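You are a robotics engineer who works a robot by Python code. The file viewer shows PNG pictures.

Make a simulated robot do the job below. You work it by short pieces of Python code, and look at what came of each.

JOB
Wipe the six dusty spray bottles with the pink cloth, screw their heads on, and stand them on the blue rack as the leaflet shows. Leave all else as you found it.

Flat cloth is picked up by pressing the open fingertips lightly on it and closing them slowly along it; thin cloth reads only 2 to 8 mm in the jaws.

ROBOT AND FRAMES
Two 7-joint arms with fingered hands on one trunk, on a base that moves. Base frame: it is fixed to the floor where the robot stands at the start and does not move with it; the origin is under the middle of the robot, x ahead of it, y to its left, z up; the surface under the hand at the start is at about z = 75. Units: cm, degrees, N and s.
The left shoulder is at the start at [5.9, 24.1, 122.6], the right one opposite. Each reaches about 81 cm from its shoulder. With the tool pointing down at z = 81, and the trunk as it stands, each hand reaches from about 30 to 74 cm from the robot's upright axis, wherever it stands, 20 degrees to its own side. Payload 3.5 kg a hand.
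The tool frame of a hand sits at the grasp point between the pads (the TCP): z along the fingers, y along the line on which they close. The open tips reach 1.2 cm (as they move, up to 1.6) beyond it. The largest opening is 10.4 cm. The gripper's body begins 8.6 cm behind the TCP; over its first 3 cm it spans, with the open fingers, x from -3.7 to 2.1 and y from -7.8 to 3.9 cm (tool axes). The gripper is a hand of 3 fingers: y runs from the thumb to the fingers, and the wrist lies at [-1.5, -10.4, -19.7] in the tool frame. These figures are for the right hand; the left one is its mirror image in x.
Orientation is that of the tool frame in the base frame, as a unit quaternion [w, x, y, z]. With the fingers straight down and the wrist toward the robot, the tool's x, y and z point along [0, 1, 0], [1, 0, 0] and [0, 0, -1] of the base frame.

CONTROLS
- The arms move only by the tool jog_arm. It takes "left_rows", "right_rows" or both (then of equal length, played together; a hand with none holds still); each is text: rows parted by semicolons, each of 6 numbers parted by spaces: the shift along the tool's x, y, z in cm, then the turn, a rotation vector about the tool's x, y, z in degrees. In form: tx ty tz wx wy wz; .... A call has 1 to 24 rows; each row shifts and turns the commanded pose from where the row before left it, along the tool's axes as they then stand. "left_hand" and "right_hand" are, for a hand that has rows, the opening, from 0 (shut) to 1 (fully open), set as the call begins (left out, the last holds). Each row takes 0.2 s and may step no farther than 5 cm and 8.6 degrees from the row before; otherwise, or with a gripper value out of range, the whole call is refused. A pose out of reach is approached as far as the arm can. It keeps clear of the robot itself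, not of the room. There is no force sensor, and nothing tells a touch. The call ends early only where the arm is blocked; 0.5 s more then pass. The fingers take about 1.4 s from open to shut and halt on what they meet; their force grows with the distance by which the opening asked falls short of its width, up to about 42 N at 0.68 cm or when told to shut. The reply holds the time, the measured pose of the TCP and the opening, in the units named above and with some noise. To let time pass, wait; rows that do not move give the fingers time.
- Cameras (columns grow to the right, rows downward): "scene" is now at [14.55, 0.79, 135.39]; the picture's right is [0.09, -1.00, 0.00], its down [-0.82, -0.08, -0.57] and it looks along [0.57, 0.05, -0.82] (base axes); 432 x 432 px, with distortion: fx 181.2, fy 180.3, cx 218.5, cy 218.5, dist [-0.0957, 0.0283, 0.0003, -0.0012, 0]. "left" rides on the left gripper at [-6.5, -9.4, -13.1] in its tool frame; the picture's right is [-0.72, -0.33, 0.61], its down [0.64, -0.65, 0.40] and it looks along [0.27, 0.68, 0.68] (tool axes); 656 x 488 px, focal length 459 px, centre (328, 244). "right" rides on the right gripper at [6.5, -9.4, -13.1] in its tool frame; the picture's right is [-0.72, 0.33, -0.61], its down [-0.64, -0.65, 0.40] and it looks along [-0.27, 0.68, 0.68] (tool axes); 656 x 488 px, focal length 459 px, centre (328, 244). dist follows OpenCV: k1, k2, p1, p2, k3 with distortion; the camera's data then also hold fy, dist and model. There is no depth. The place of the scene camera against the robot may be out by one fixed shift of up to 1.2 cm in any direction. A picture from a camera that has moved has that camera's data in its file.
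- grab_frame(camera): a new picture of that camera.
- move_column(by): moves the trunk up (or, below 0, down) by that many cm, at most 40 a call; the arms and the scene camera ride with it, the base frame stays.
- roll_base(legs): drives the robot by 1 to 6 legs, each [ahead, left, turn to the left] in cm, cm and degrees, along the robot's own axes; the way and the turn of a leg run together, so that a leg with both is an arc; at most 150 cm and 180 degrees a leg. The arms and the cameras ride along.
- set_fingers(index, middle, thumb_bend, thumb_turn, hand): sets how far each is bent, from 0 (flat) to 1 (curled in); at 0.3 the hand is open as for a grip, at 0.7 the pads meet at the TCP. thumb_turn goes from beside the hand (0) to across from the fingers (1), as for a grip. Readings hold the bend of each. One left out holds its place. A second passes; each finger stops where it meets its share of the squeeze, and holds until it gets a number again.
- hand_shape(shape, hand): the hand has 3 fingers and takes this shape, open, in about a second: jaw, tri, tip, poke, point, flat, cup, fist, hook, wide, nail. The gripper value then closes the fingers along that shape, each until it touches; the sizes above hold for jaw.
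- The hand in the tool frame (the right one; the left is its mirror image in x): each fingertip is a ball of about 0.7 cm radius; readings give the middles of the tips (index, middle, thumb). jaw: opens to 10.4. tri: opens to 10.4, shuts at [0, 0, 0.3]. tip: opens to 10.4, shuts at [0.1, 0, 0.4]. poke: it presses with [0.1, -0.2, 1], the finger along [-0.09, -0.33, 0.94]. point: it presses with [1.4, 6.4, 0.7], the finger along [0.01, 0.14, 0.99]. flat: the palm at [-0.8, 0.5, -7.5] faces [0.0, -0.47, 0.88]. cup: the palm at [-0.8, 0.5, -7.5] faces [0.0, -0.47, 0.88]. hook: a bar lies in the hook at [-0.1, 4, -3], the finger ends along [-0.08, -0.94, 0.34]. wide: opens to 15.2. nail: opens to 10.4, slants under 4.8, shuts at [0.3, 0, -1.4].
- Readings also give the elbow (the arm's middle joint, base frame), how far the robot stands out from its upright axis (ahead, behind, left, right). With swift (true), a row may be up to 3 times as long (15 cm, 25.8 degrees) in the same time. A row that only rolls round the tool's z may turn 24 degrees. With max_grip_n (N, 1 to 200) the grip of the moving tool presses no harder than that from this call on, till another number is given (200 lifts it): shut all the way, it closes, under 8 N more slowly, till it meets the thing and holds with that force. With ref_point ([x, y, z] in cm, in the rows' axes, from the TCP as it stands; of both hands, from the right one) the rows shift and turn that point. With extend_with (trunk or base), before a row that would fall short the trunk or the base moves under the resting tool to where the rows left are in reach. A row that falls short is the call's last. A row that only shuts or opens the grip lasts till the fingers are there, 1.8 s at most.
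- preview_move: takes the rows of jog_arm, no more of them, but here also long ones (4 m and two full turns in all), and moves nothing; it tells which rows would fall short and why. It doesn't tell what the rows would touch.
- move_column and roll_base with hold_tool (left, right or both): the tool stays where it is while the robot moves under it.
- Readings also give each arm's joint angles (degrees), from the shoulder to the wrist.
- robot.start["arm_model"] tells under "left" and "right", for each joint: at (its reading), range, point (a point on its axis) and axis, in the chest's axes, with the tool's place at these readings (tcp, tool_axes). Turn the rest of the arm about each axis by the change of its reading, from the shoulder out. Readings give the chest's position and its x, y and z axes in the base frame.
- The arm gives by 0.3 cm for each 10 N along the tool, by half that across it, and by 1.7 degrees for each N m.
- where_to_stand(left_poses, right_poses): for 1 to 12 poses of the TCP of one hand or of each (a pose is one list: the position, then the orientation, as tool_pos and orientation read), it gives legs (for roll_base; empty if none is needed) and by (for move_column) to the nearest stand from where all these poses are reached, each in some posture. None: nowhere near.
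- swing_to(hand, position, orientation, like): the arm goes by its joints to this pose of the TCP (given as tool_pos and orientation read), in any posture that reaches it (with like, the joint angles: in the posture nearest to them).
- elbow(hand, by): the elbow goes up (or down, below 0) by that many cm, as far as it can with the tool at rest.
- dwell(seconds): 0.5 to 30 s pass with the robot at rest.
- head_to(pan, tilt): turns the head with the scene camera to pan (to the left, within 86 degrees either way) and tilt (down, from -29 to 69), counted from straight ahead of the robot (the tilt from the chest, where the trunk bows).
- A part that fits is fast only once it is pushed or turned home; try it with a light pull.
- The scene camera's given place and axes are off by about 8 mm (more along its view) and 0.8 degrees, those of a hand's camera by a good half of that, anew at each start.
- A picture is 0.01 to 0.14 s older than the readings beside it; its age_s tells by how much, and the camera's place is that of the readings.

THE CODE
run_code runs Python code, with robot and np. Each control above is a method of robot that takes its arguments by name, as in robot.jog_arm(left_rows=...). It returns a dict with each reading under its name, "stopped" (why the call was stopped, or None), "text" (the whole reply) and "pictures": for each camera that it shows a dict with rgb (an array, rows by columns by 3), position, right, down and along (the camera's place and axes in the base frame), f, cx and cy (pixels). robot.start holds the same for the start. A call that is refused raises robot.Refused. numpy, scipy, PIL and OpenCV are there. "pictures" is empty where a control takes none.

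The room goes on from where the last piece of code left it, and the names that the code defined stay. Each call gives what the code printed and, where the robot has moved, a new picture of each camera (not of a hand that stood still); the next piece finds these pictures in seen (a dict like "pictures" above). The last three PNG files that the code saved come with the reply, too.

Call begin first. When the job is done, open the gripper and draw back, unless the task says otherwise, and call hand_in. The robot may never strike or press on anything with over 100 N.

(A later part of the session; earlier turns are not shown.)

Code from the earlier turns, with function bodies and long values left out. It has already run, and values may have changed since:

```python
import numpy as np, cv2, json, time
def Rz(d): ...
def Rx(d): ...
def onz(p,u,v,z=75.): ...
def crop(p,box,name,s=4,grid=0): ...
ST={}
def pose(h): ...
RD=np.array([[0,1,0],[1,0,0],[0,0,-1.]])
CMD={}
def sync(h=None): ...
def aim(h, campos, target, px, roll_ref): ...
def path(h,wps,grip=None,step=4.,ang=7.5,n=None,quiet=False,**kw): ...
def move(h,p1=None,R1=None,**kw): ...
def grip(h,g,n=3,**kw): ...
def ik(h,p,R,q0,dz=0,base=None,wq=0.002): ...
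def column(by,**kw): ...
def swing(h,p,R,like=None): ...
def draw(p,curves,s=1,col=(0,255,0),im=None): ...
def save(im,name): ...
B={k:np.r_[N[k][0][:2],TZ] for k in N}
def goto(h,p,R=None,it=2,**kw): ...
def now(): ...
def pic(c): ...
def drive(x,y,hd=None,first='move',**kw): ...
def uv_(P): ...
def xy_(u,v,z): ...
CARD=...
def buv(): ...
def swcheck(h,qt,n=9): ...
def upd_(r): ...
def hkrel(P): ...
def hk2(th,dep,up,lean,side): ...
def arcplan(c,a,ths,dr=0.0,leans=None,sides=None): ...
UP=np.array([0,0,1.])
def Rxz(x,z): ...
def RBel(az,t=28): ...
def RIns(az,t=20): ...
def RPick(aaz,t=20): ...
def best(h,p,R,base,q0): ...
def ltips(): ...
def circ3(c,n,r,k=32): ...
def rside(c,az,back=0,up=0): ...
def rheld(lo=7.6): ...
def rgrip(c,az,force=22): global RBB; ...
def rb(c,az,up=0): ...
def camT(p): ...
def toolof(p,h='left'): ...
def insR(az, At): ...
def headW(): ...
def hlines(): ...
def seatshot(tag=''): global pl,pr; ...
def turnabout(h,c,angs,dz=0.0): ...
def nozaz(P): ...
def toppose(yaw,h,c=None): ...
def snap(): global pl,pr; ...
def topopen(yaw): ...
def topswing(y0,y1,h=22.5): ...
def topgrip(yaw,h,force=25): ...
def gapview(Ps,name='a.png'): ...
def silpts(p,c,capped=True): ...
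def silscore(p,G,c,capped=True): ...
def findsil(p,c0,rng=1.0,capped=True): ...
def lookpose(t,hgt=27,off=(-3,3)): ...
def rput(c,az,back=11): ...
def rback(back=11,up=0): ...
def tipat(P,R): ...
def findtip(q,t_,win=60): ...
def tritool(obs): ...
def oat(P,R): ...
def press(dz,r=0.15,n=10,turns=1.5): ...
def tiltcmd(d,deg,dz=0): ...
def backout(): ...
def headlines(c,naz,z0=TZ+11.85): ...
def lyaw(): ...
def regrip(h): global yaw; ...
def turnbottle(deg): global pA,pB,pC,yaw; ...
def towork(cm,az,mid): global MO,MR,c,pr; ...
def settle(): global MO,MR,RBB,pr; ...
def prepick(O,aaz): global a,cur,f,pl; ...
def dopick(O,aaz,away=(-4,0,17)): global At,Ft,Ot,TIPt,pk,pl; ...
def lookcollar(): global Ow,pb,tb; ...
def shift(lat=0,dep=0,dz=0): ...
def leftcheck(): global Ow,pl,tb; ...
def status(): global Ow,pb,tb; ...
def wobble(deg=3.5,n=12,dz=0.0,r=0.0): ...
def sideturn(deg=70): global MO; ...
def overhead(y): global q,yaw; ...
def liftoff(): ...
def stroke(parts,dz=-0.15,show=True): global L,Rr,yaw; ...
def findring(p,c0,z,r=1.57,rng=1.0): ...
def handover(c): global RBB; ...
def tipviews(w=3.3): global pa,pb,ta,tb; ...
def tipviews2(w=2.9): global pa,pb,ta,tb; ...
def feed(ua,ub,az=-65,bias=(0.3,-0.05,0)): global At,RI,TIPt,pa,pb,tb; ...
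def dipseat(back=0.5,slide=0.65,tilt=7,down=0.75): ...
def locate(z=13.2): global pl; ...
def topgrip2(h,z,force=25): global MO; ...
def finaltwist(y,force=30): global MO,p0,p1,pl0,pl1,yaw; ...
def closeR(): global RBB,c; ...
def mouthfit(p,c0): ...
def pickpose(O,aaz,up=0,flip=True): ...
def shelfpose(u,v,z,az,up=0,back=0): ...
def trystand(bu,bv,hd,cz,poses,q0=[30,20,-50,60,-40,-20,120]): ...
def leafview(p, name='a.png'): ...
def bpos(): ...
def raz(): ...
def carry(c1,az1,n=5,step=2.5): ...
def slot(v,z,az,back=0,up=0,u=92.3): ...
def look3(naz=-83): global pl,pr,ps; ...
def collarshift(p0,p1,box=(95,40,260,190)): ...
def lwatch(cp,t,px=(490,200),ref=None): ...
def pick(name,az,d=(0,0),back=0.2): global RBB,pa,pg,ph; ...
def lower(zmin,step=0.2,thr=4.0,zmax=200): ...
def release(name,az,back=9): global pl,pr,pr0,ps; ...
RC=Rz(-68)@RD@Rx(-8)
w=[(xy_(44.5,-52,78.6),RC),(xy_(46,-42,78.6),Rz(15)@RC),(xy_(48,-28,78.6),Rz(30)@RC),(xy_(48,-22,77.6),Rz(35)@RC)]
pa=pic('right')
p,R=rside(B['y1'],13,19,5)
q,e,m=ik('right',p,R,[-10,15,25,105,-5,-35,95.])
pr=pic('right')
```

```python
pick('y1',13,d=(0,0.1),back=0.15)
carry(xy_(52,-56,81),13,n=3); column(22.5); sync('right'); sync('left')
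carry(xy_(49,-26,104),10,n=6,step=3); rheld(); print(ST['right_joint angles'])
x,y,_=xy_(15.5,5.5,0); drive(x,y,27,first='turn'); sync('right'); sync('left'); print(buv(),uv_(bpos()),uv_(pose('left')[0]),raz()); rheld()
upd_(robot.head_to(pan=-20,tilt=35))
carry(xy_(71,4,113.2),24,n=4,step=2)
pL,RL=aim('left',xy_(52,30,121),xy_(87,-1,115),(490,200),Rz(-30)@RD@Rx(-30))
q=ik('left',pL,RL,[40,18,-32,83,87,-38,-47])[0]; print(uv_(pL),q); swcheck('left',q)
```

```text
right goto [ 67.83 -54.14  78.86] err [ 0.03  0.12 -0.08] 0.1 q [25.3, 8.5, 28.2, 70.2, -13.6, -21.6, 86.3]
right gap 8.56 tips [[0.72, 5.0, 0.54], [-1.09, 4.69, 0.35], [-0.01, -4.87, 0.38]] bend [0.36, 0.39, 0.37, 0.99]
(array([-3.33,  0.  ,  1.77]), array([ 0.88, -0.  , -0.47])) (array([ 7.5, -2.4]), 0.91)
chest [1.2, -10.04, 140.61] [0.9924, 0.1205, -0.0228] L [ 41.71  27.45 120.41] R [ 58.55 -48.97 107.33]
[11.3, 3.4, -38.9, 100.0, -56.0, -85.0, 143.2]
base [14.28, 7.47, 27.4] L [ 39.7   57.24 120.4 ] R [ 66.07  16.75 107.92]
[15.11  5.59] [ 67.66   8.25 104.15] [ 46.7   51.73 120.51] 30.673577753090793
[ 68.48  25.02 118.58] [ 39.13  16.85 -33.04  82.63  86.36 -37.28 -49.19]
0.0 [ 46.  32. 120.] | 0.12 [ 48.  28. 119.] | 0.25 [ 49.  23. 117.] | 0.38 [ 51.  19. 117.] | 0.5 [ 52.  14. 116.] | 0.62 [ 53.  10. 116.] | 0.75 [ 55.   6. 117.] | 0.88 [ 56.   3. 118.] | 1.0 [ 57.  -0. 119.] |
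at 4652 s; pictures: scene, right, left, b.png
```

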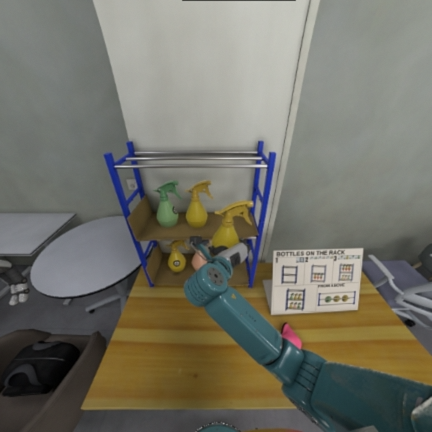

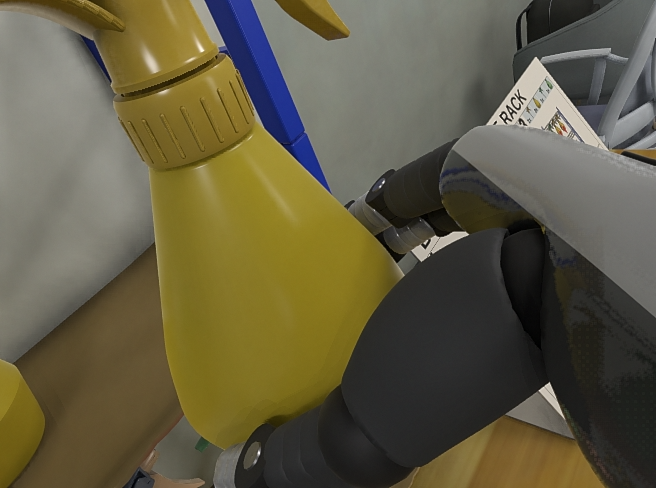

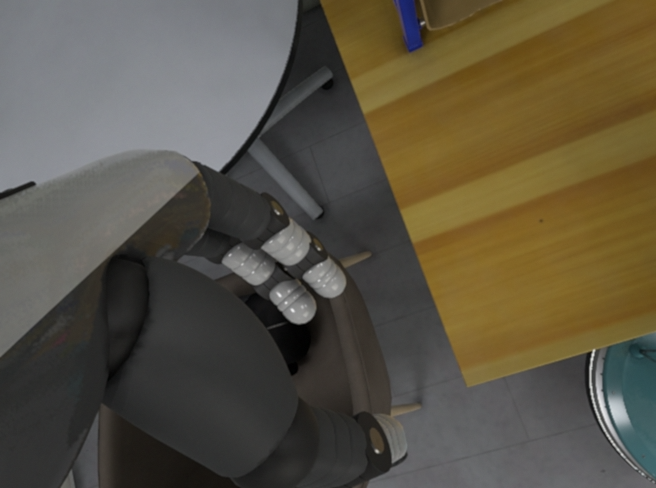

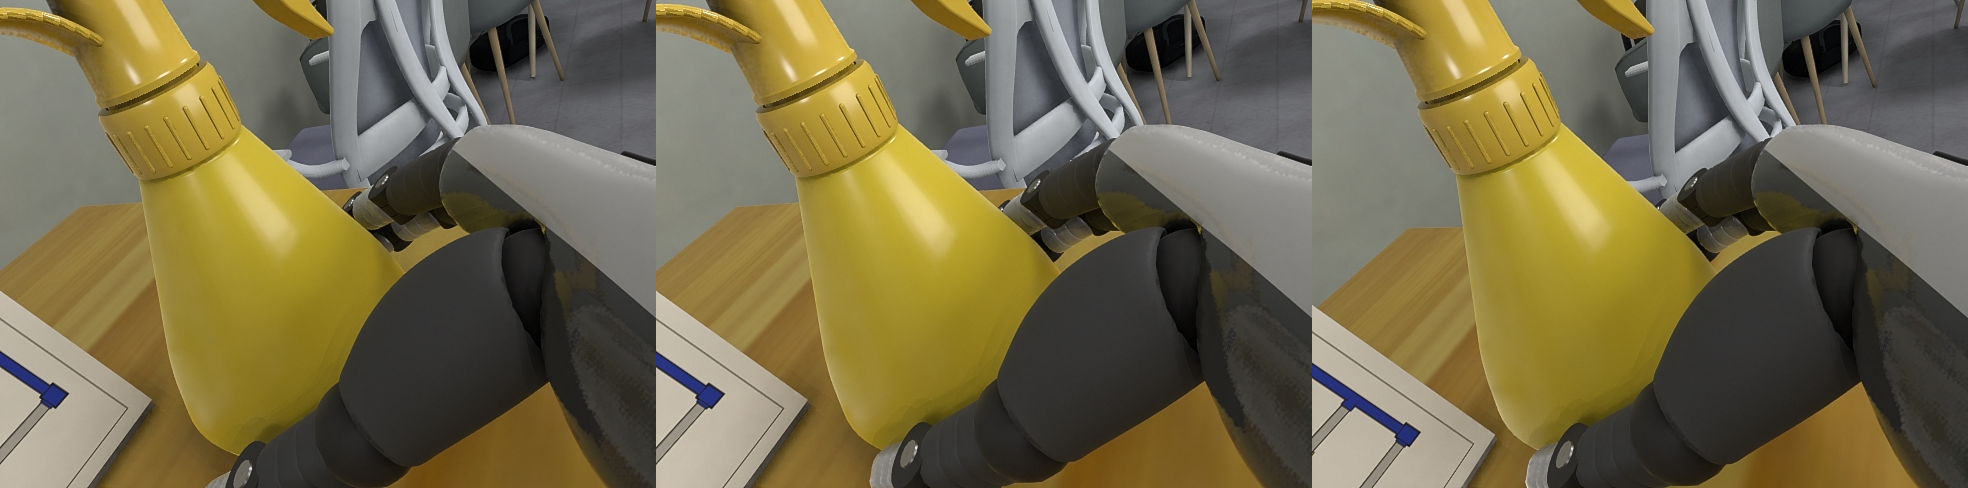

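```python
swing('left',pL,RL,like=list(q))
pl=pic('left'); ps=pic('scene')
ln=[np.array([xy_(u,v,109.4) for u in np.linspace(80.8,101,6)]) for v in (4,0,-4,-8)]+[circ3(xy_(92.4,3.5,109.4),UP,3.55)]
save(draw(pl,ln,3)[0:900,900:1968] if isinstance(draw(pl,ln,3),np.ndarray) else np.array(draw(pl,ln,3))[0:900,900:1968],'a.png')
print(CARD)
```

```text
left swung to [ 64.69  33.51 118.6 ] (array([-0.05, -0.01,  0.02]), np.float64(0.1893440550781356)) [38.8, 16.1, -31.9, 82.5, 85.4, -38.3, -49.4]
[[ 80.    38.4  109.4 ]
 [ 80.4   32.7  109.3 ]
 [ 80.    27.6  109.8 ]
 [ 79.5   22.   110.2 ]
 [ 79.7    7.   110.2 ]
 [ 79.6   -0.2  109.4 ]
 [ 79.8   -8.5  112.1 ]
 [ 91.9   -8.45 112.  ]
 [100.1   -8.36 109.7 ]
 [ 99.8   -1.8  109.2 ]
 [100.7   38.5  109.4 ]
 [100.6   39.15 119.6 ]
 [ 80.    39.15 119.9 ]
 [ 80.    38.4  109.4 ]
 [100.7   38.5  109.4 ]]
at 4654 s; pictures: scene, left, a.png
```

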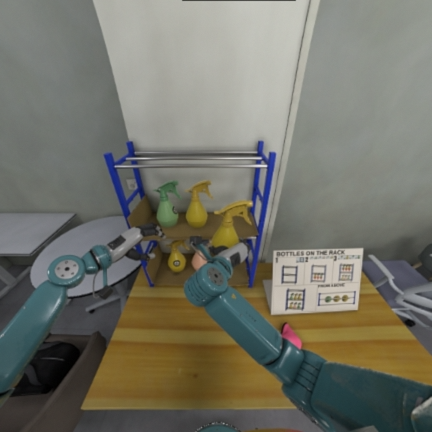

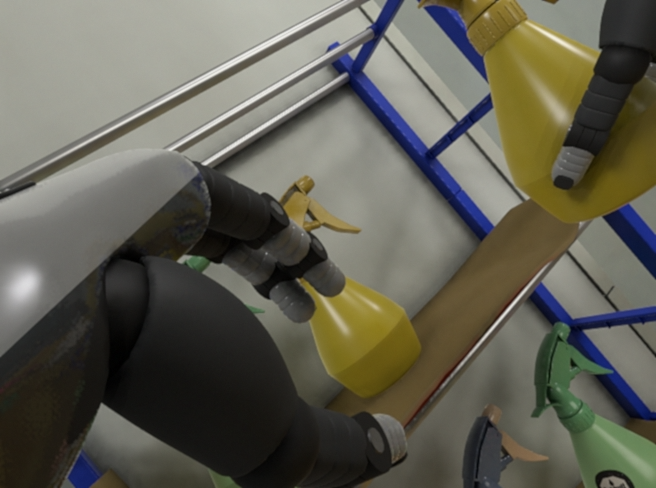

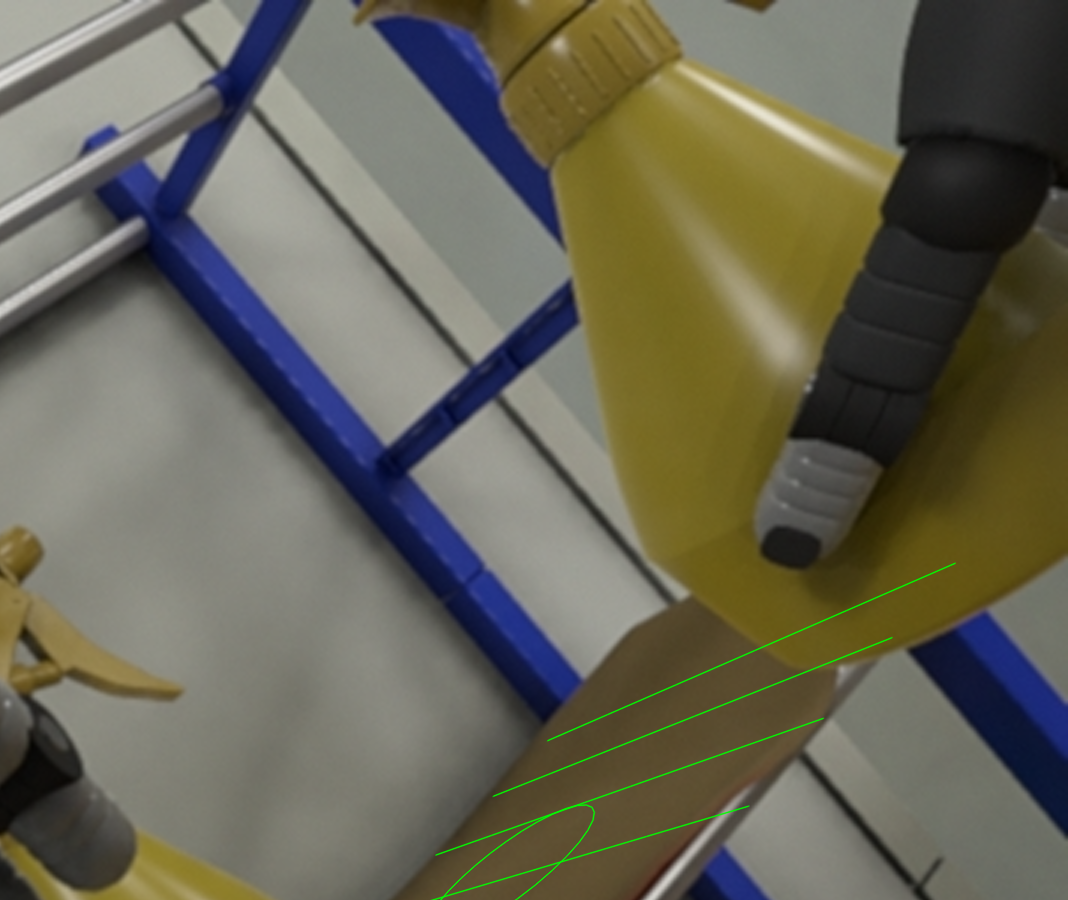

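```python
carry(xy_(76,2.8,112.6),24,n=2,step=1.5); carry(xy_(86,3.0,112.2),24,n=4,step=1.5); rheld(); print(uv_(bpos()))
look3(-83)
```

```text
[ 85.76   2.82 112.09]
at 4658 s; pictures: scene, right, a.png
```

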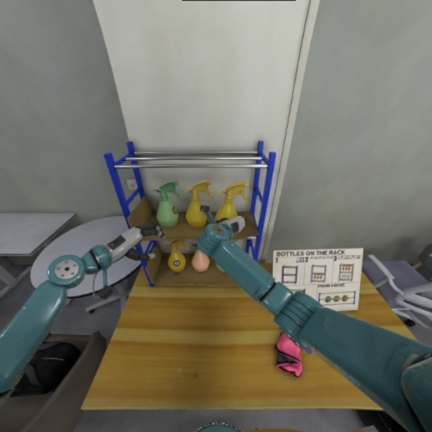

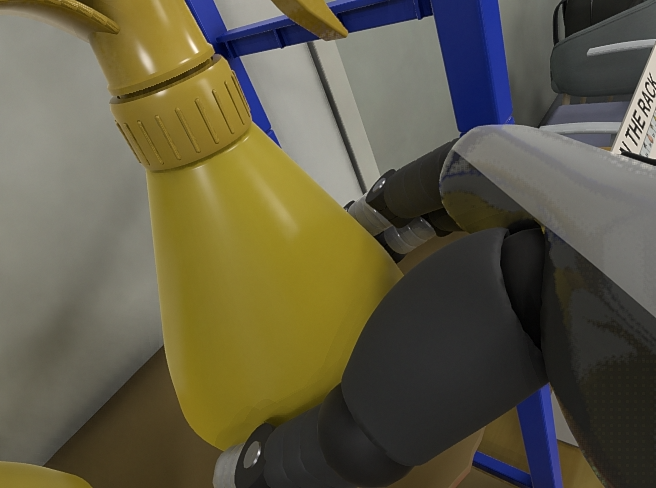

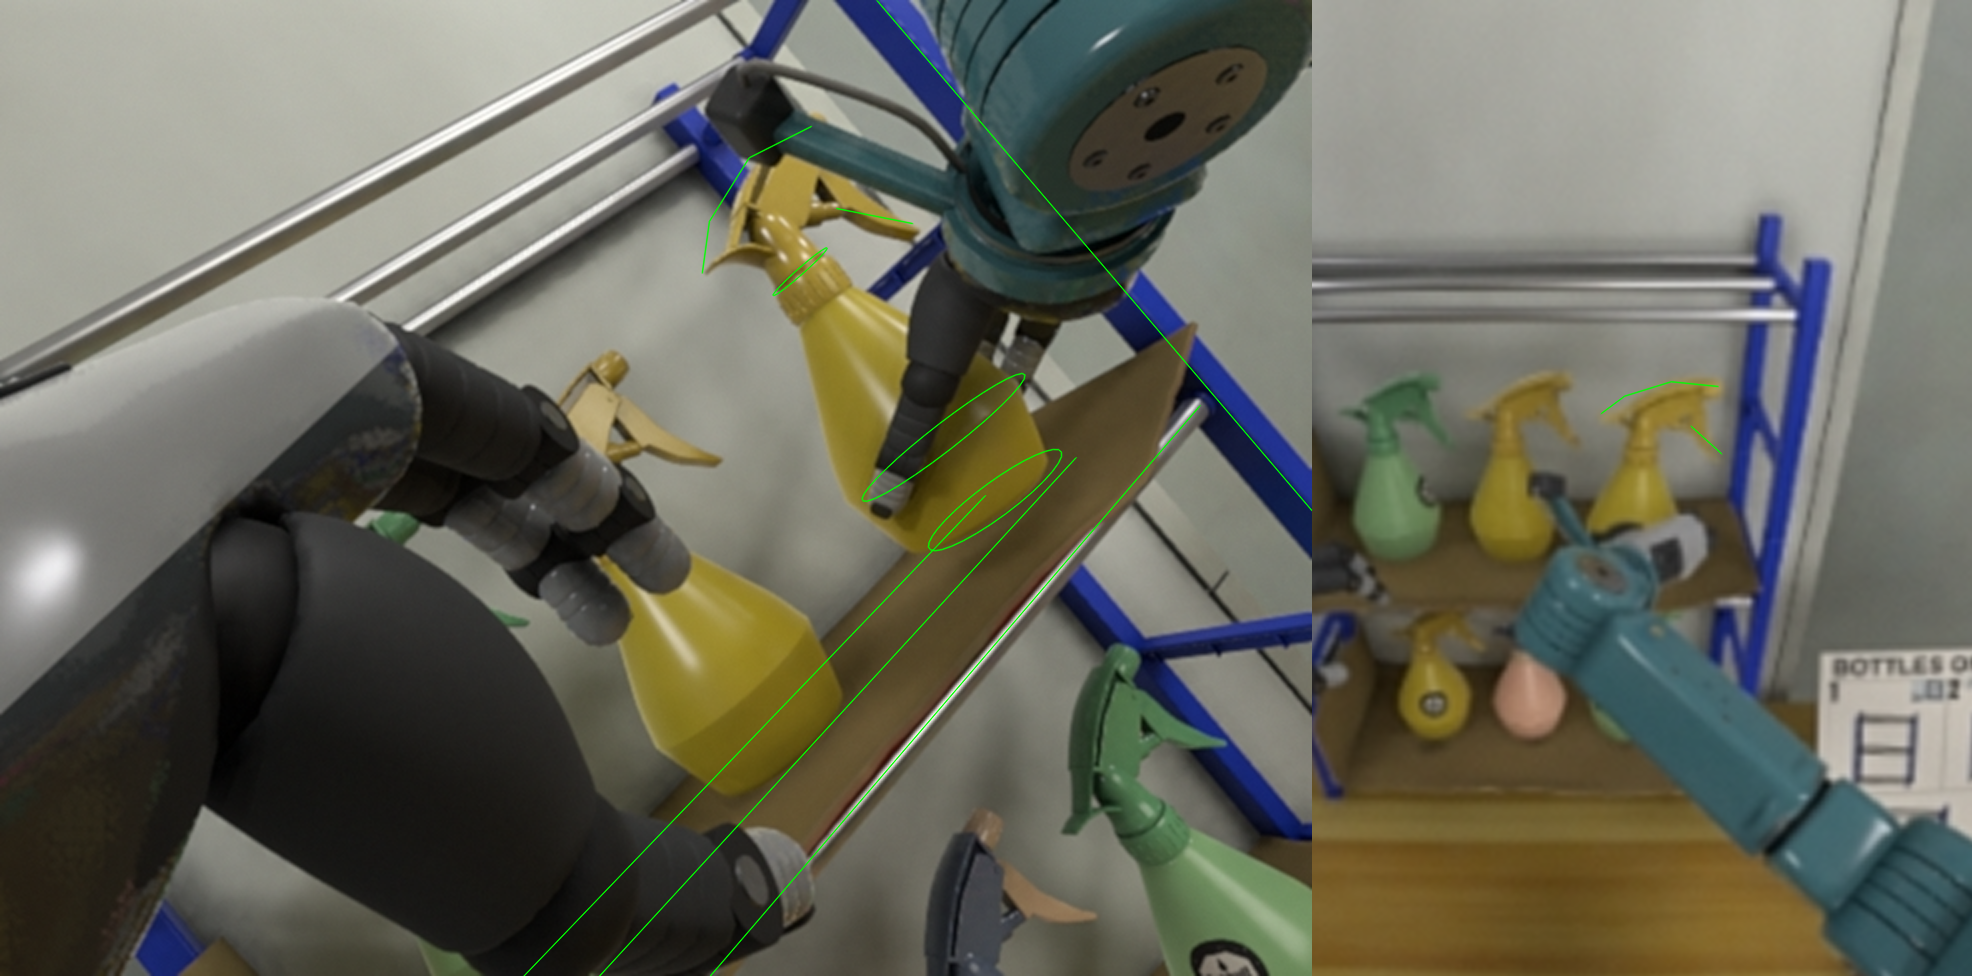

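```python
tg=xy_(92.4,3.5,109.4)
carry(tg+[0,0,2.0],24,n=4,step=1.2); sync('right')
goto('right',*rb(tg,24,1.2),it=1,step=0.6); sync('right')
pl0=pic('left')
lower(109.7,zmax=109.6)
look3(-83); crop(pr,(300,100,656,330),'b.png',3)
```

```text
right goto [ 91.24  15.21 114.42] err [ 0.03 -0.01  0.05] 0.1 q [51.1, 4.0, -28.1, 48.9, -40.3, -65.9, 147.2]
110.45 [ 92.49   3.46 110.38] [ 0. -0.] 1.0 8.36
110.25 [ 92.62   3.45 110.27] [-0.  0.] 1.0 8.36
110.05 [ 92.45   3.51 110.08] [ 0. -0.] 1.0 8.36
109.85 [ 92.44   3.49 109.81] [ 0.  -0.1] 0.99 8.36
at 4664 s; pictures: scene, right, a.png, b.png
```

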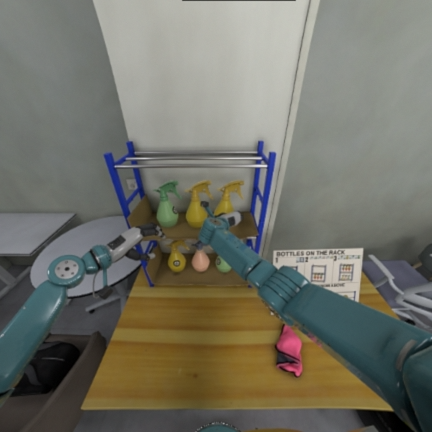

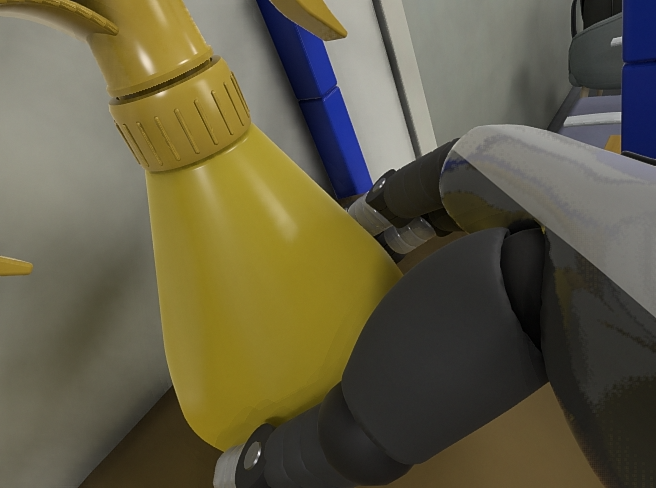

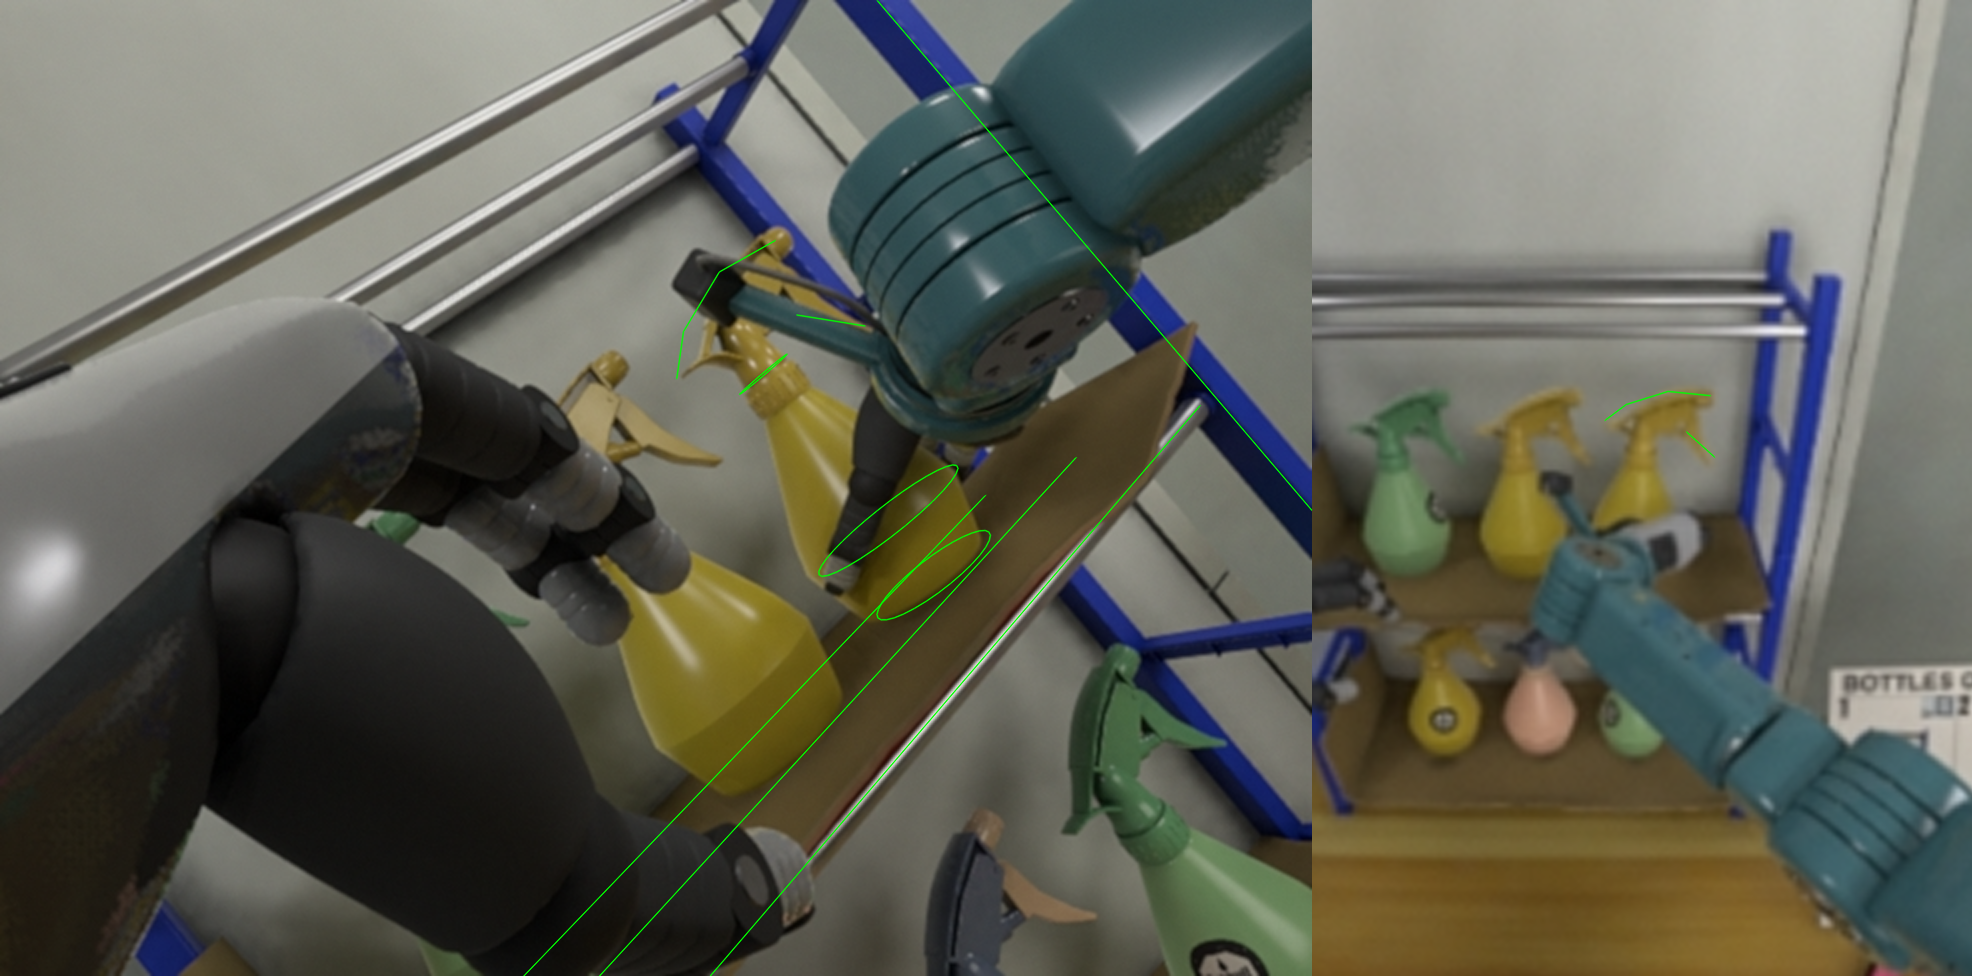

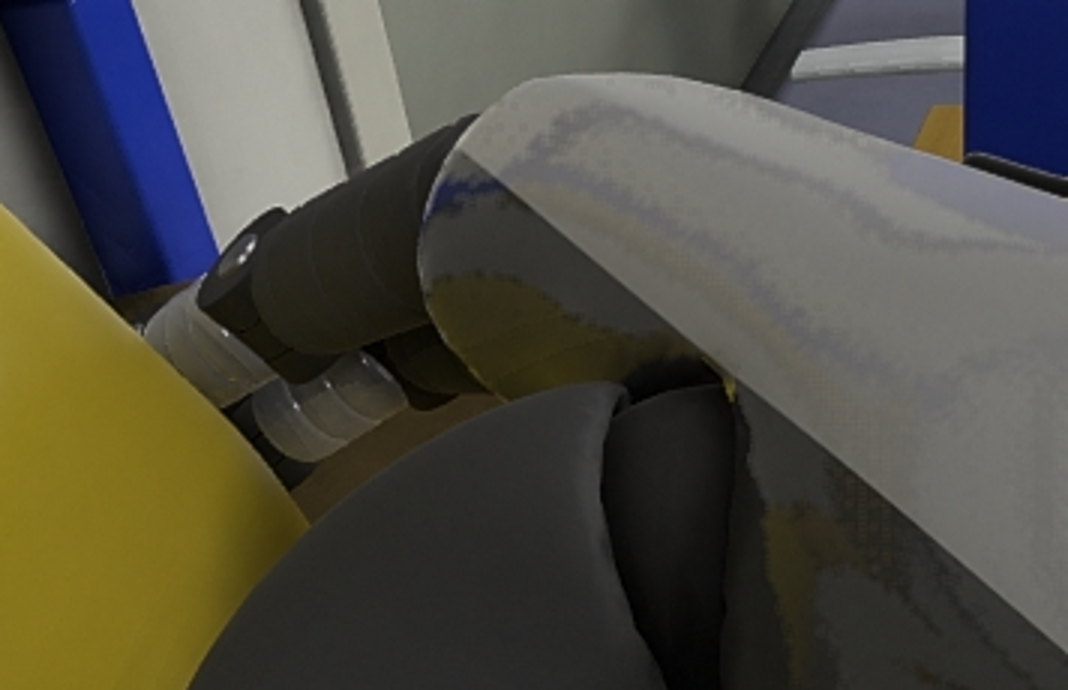

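```python
lower(109.2,thr=4)
pl=pic('left'); d=np.abs(pl['rgb'].astype(int)-pl0['rgb']).sum(2); save(np.hstack([pl['rgb'],np.repeat(np.clip(d*2,0,255).astype(np.uint8)[...,None],3,2)]),'a.png')
```

```text
109.65 [ 92.55   3.6  109.59] [ 0. -0.] 0.99 8.36
109.45 [ 92.53   3.5  109.45] [-7.7  1.1] 0.91 8.36
at 4666 s; pictures: scene, right, a.png
```

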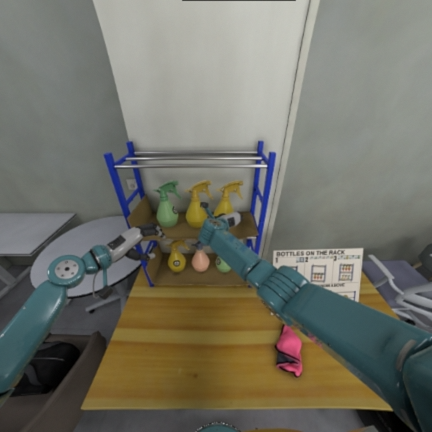

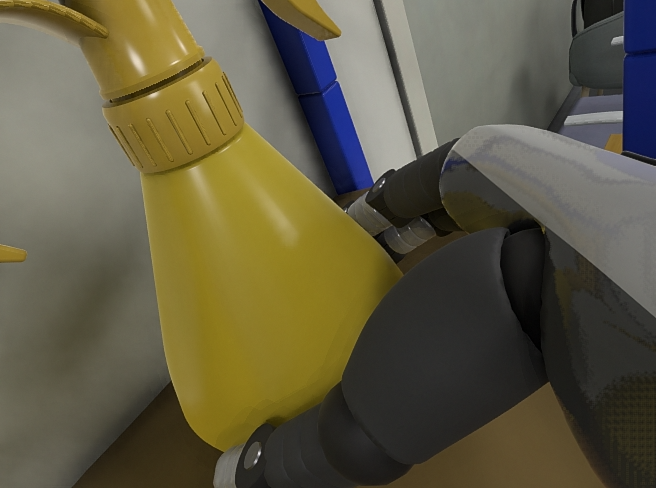

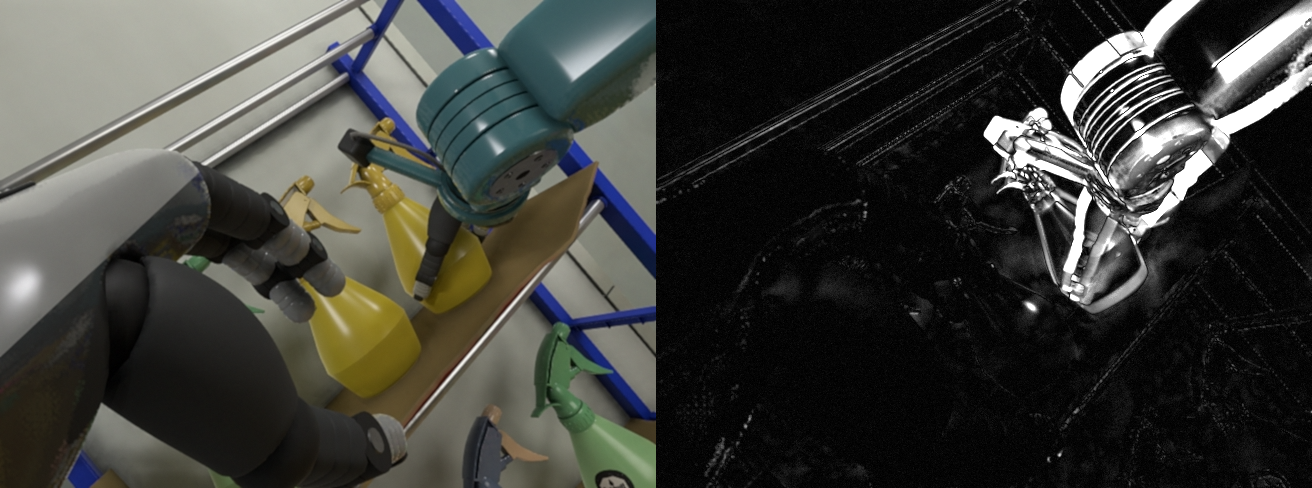

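```python
p,R=CMD['right']; move('right',p-[0,0,0.1],R,quiet=True)
release('y1',4,14)
```

```text
[ 92.51   3.5  109.43]
right gap 9.88 tips [[0.58, 5.74, 0.27], [-1.06, 5.92, 0.44], [0.0, -6.02, -0.02]] bend [0.3, 0.3, 0.33, 0.97]
at 4676 s; pictures: scene, right, a.png, b.png
```

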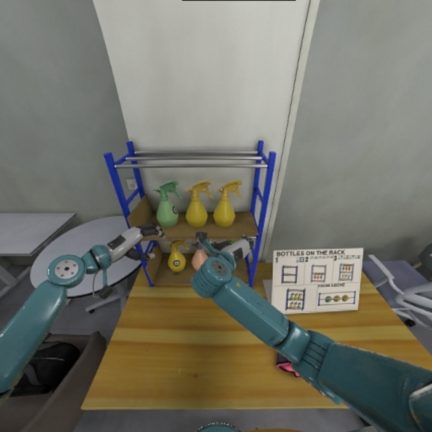

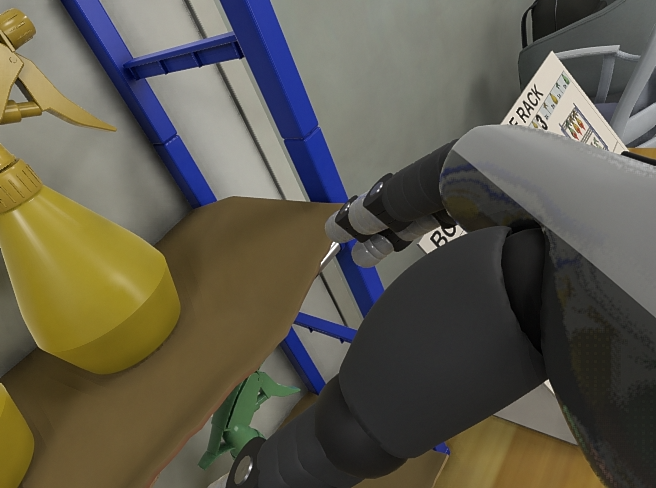

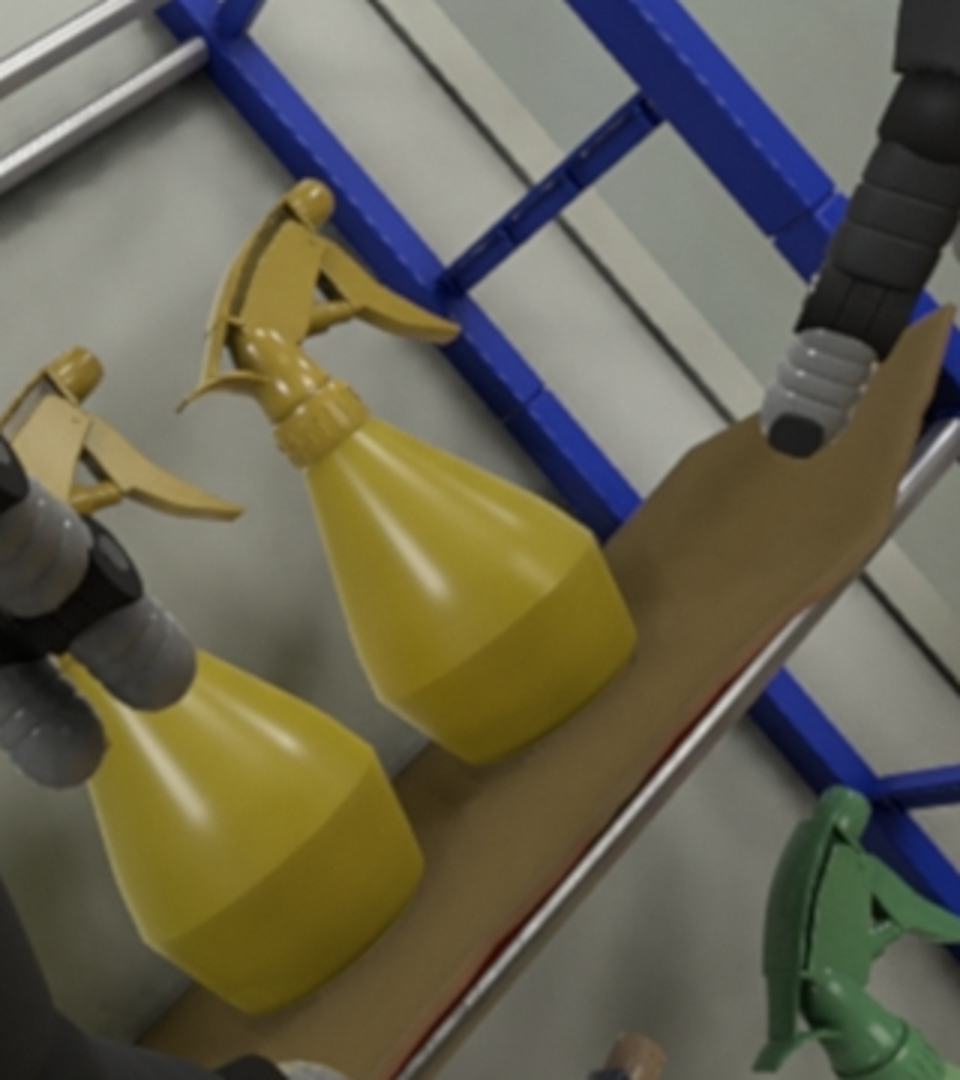

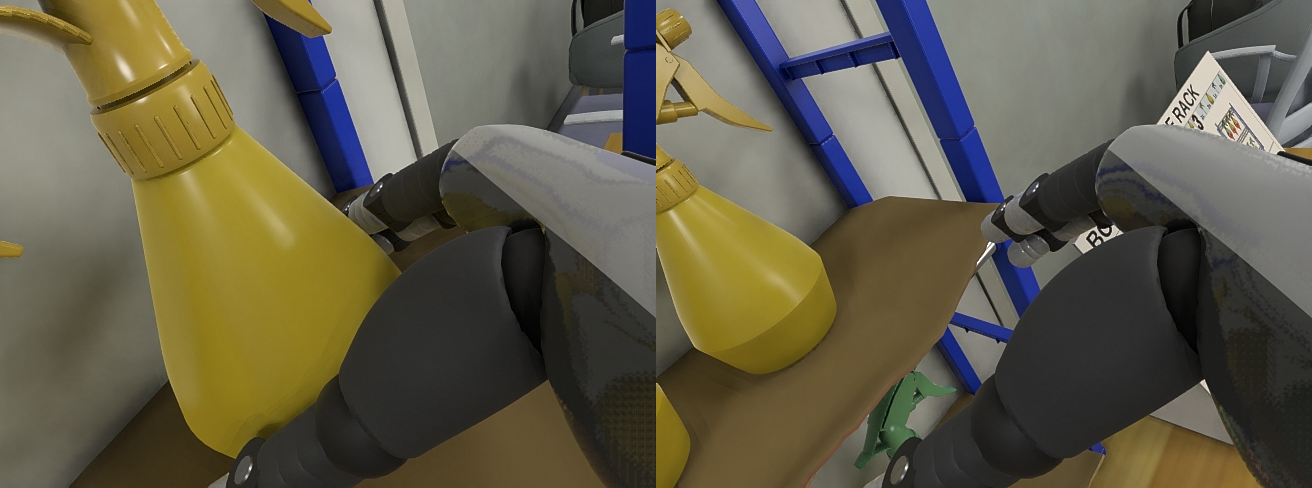

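```python
move('right',xy_(66,2,112),RBel(26),step=3,quiet=True)
x1,y1,_=xy_(-4,5,0); drive(x1,y1,27)
x1,y1,_=xy_(-3,-14,0); drive(x1,y1,7.3); sync('right'); sync('left'); print(buv(),uv_(pose('right')[0]),uv_(pose('left')[0]))
upd_(robot.head_to(pan=0,tilt=55))
s0=robot.start['pictures']['scene']
for n,px,z in [('far-left',(246.5,231),77),('far-right',(287.5,232.5),77),('top near-right',(290,256),76.6),('top near-left',(253,259),76.6),('low near-left',(246,259),75.8),('low near-right',(286,264),75.8),('loop end',(233.5,262.5),75.4)]:
    P=onz(s0,*px,z); print(n,P,uv_(P))
print(now())
```

```text
base [-4.31, 4.18, 27.2] L [ 46.46  29.75 118.6 ] R [ 46.71   6.57 112.08]
base [-1.26, -13.99, 7.4] L [ 55.19  -7.08 118.57] R [ 47.71 -28.86 112.  ]
[ -3.03 -13.72] [ 43.65 -34.7  112.  ] [ 53.84 -14.05 118.57]
far-left [50.31 -6.41 77.  ] [ 49.09 -12.75  77.  ]
far-right [ 51.05 -21.98  77.  ] [ 47.84 -28.29  77.  ]
top near-right [ 41.62 -21.91  76.6 ] [ 38.5  -27.02  76.6 ]
top near-left [39.43 -8.81 76.6 ] [ 37.99 -13.75  76.6 ]
low near-left [39.56 -6.49 75.8 ] [ 38.41 -11.47  75.8 ]
low near-right [ 38.85 -20.44  75.8 ] [ 35.93 -25.21  75.8 ]
loop end [38.04 -2.23 75.4 ] [37.45 -7.04 75.4 ]
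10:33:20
at 4685 s; pictures: scene, right, left
```

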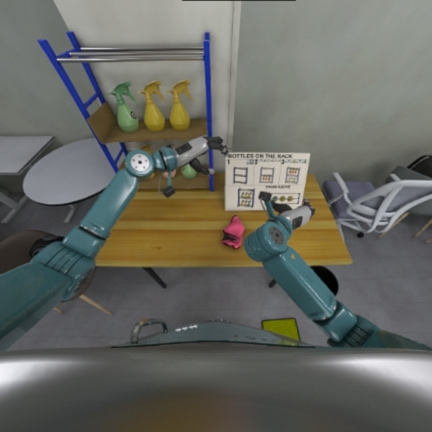

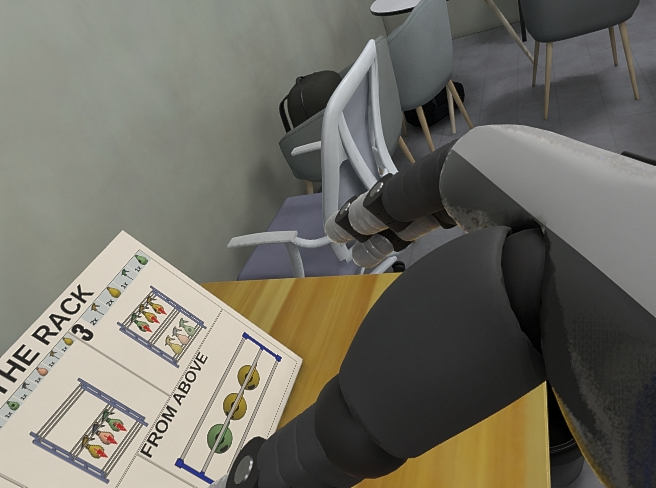

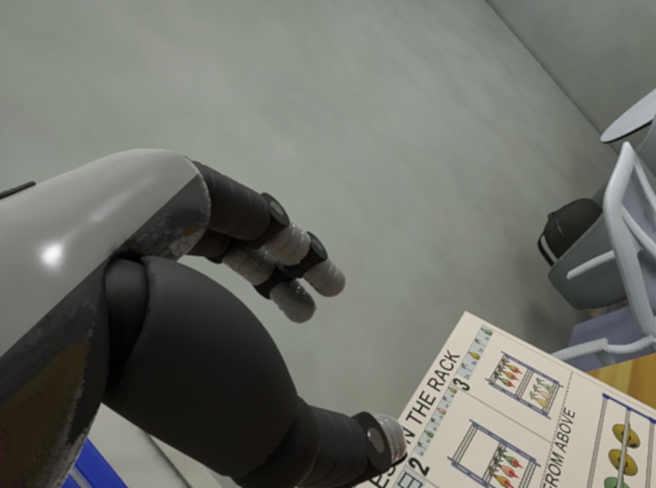

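```python
pL,RL=aim('left',xy_(44,-4,119),xy_(52,-22,89),(470,210),Rz(-30)@RD)
qL,e,m=ik('left',pL,RL,[60,35,-50,90,60,-70,20]); print(uv_(pL),RL[:,2],qL,e,m); swcheck('left',qL)
pR,RR=aim('right',xy_(42,-38,119),xy_(52,-22,89),(190,210),Rz(45)@RD)
qR,e,m=ik('right',pR,RR,[60,35,-50,90,60,-70,20]); print(uv_(pR),RR[:,2],qR,e,m); swcheck('right',qR)
print(ST['left_joint angles'],ST['right_joint angles'])
```

```text
[ 51.9   -7.44 103.9 ] [-0.22 -0.1  -0.97] [ 58.68  15.01 -58.02  56.9   71.7  -62.08 -14.37] 0.0002434433878627727 38.007024721133476
0.0 [ 57.  -0. 119.] | 0.12 [ 57.  -1. 116.] | 0.25 [ 56.  -1. 114.] | 0.38 [ 56.  -1. 112.] | 0.5 [ 55.  -0. 110.] | 0.62 [ 55.   1. 108.] | 0.75 [ 55.   2. 106.] | 0.88 [ 55.   4. 105.] | 1.0 [ 55.   6. 104.] | 
[ 50.64 -35.54 104.12] [-0.19  0.01 -0.98] [ 53.27  35.71 -52.83  68.67  77.7  -64.17 -23.01] 0.00018969322788953887 50.8332985025593
0.0 [ 47. -21. 112.] | 0.12 [ 49. -18. 107.] | 0.25 [ 49. -17. 102.] | 0.38 [ 49. -17.  99.] | 0.5 [ 49. -17.  97.] | 0.62 [ 49. -18.  97.] | 0.75 [ 49. -19.  98.] | 0.88 [ 51. -21. 101.] | 1.0 [ 54. -22. 104.] | 
[38.8, 16.2, -31.9, 82.5, 85.4, -38.3, -49.3] [10.3, 12.5, -40.1, 115.3, -52.4, -97.1, 139.9]
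at 4685 s; pictures: none, as the robot has not moved
```

```python
swing('left',pL,RL,like=list(qL)); swing('right',pR,RR,like=list(qR))
column(-13); sync('right'); sync('left')
def both(box_l=(330,60,630,360),box_r=(40,60,340,360),s=3):
    global pl,pr,ps
    pl=pic('left'); pr=pic('right'); ps=pic('scene')
    crop(pl,box_l,'l.png',s,20); crop(pr,box_r,'r.png',s,20)
both(s=4)
```

```text
left swung to [ 52.4   -0.78 103.94] (array([-0.03,  0.01,  0.04]), np.float64(0.1988681782103563)) [58.9, 14.8, -58.1, 56.5, 71.8, -62.2, -14.5]
right swung to [ 54.74 -28.86 104.09] (array([-0.01, -0.04, -0.03]), np.float64(0.3190469749459887)) [52.0, 34.8, -49.8, 68.9, 75.4, -65.9, -23.1]
chest [1.56, -13.52, 127.79] [0.989, 0.1268, -0.0767] L [52.37 -0.84 90.98] R [ 54.73 -28.79  91.06]
at 4695 s; pictures: scene, right, left, l.png, r.png
```

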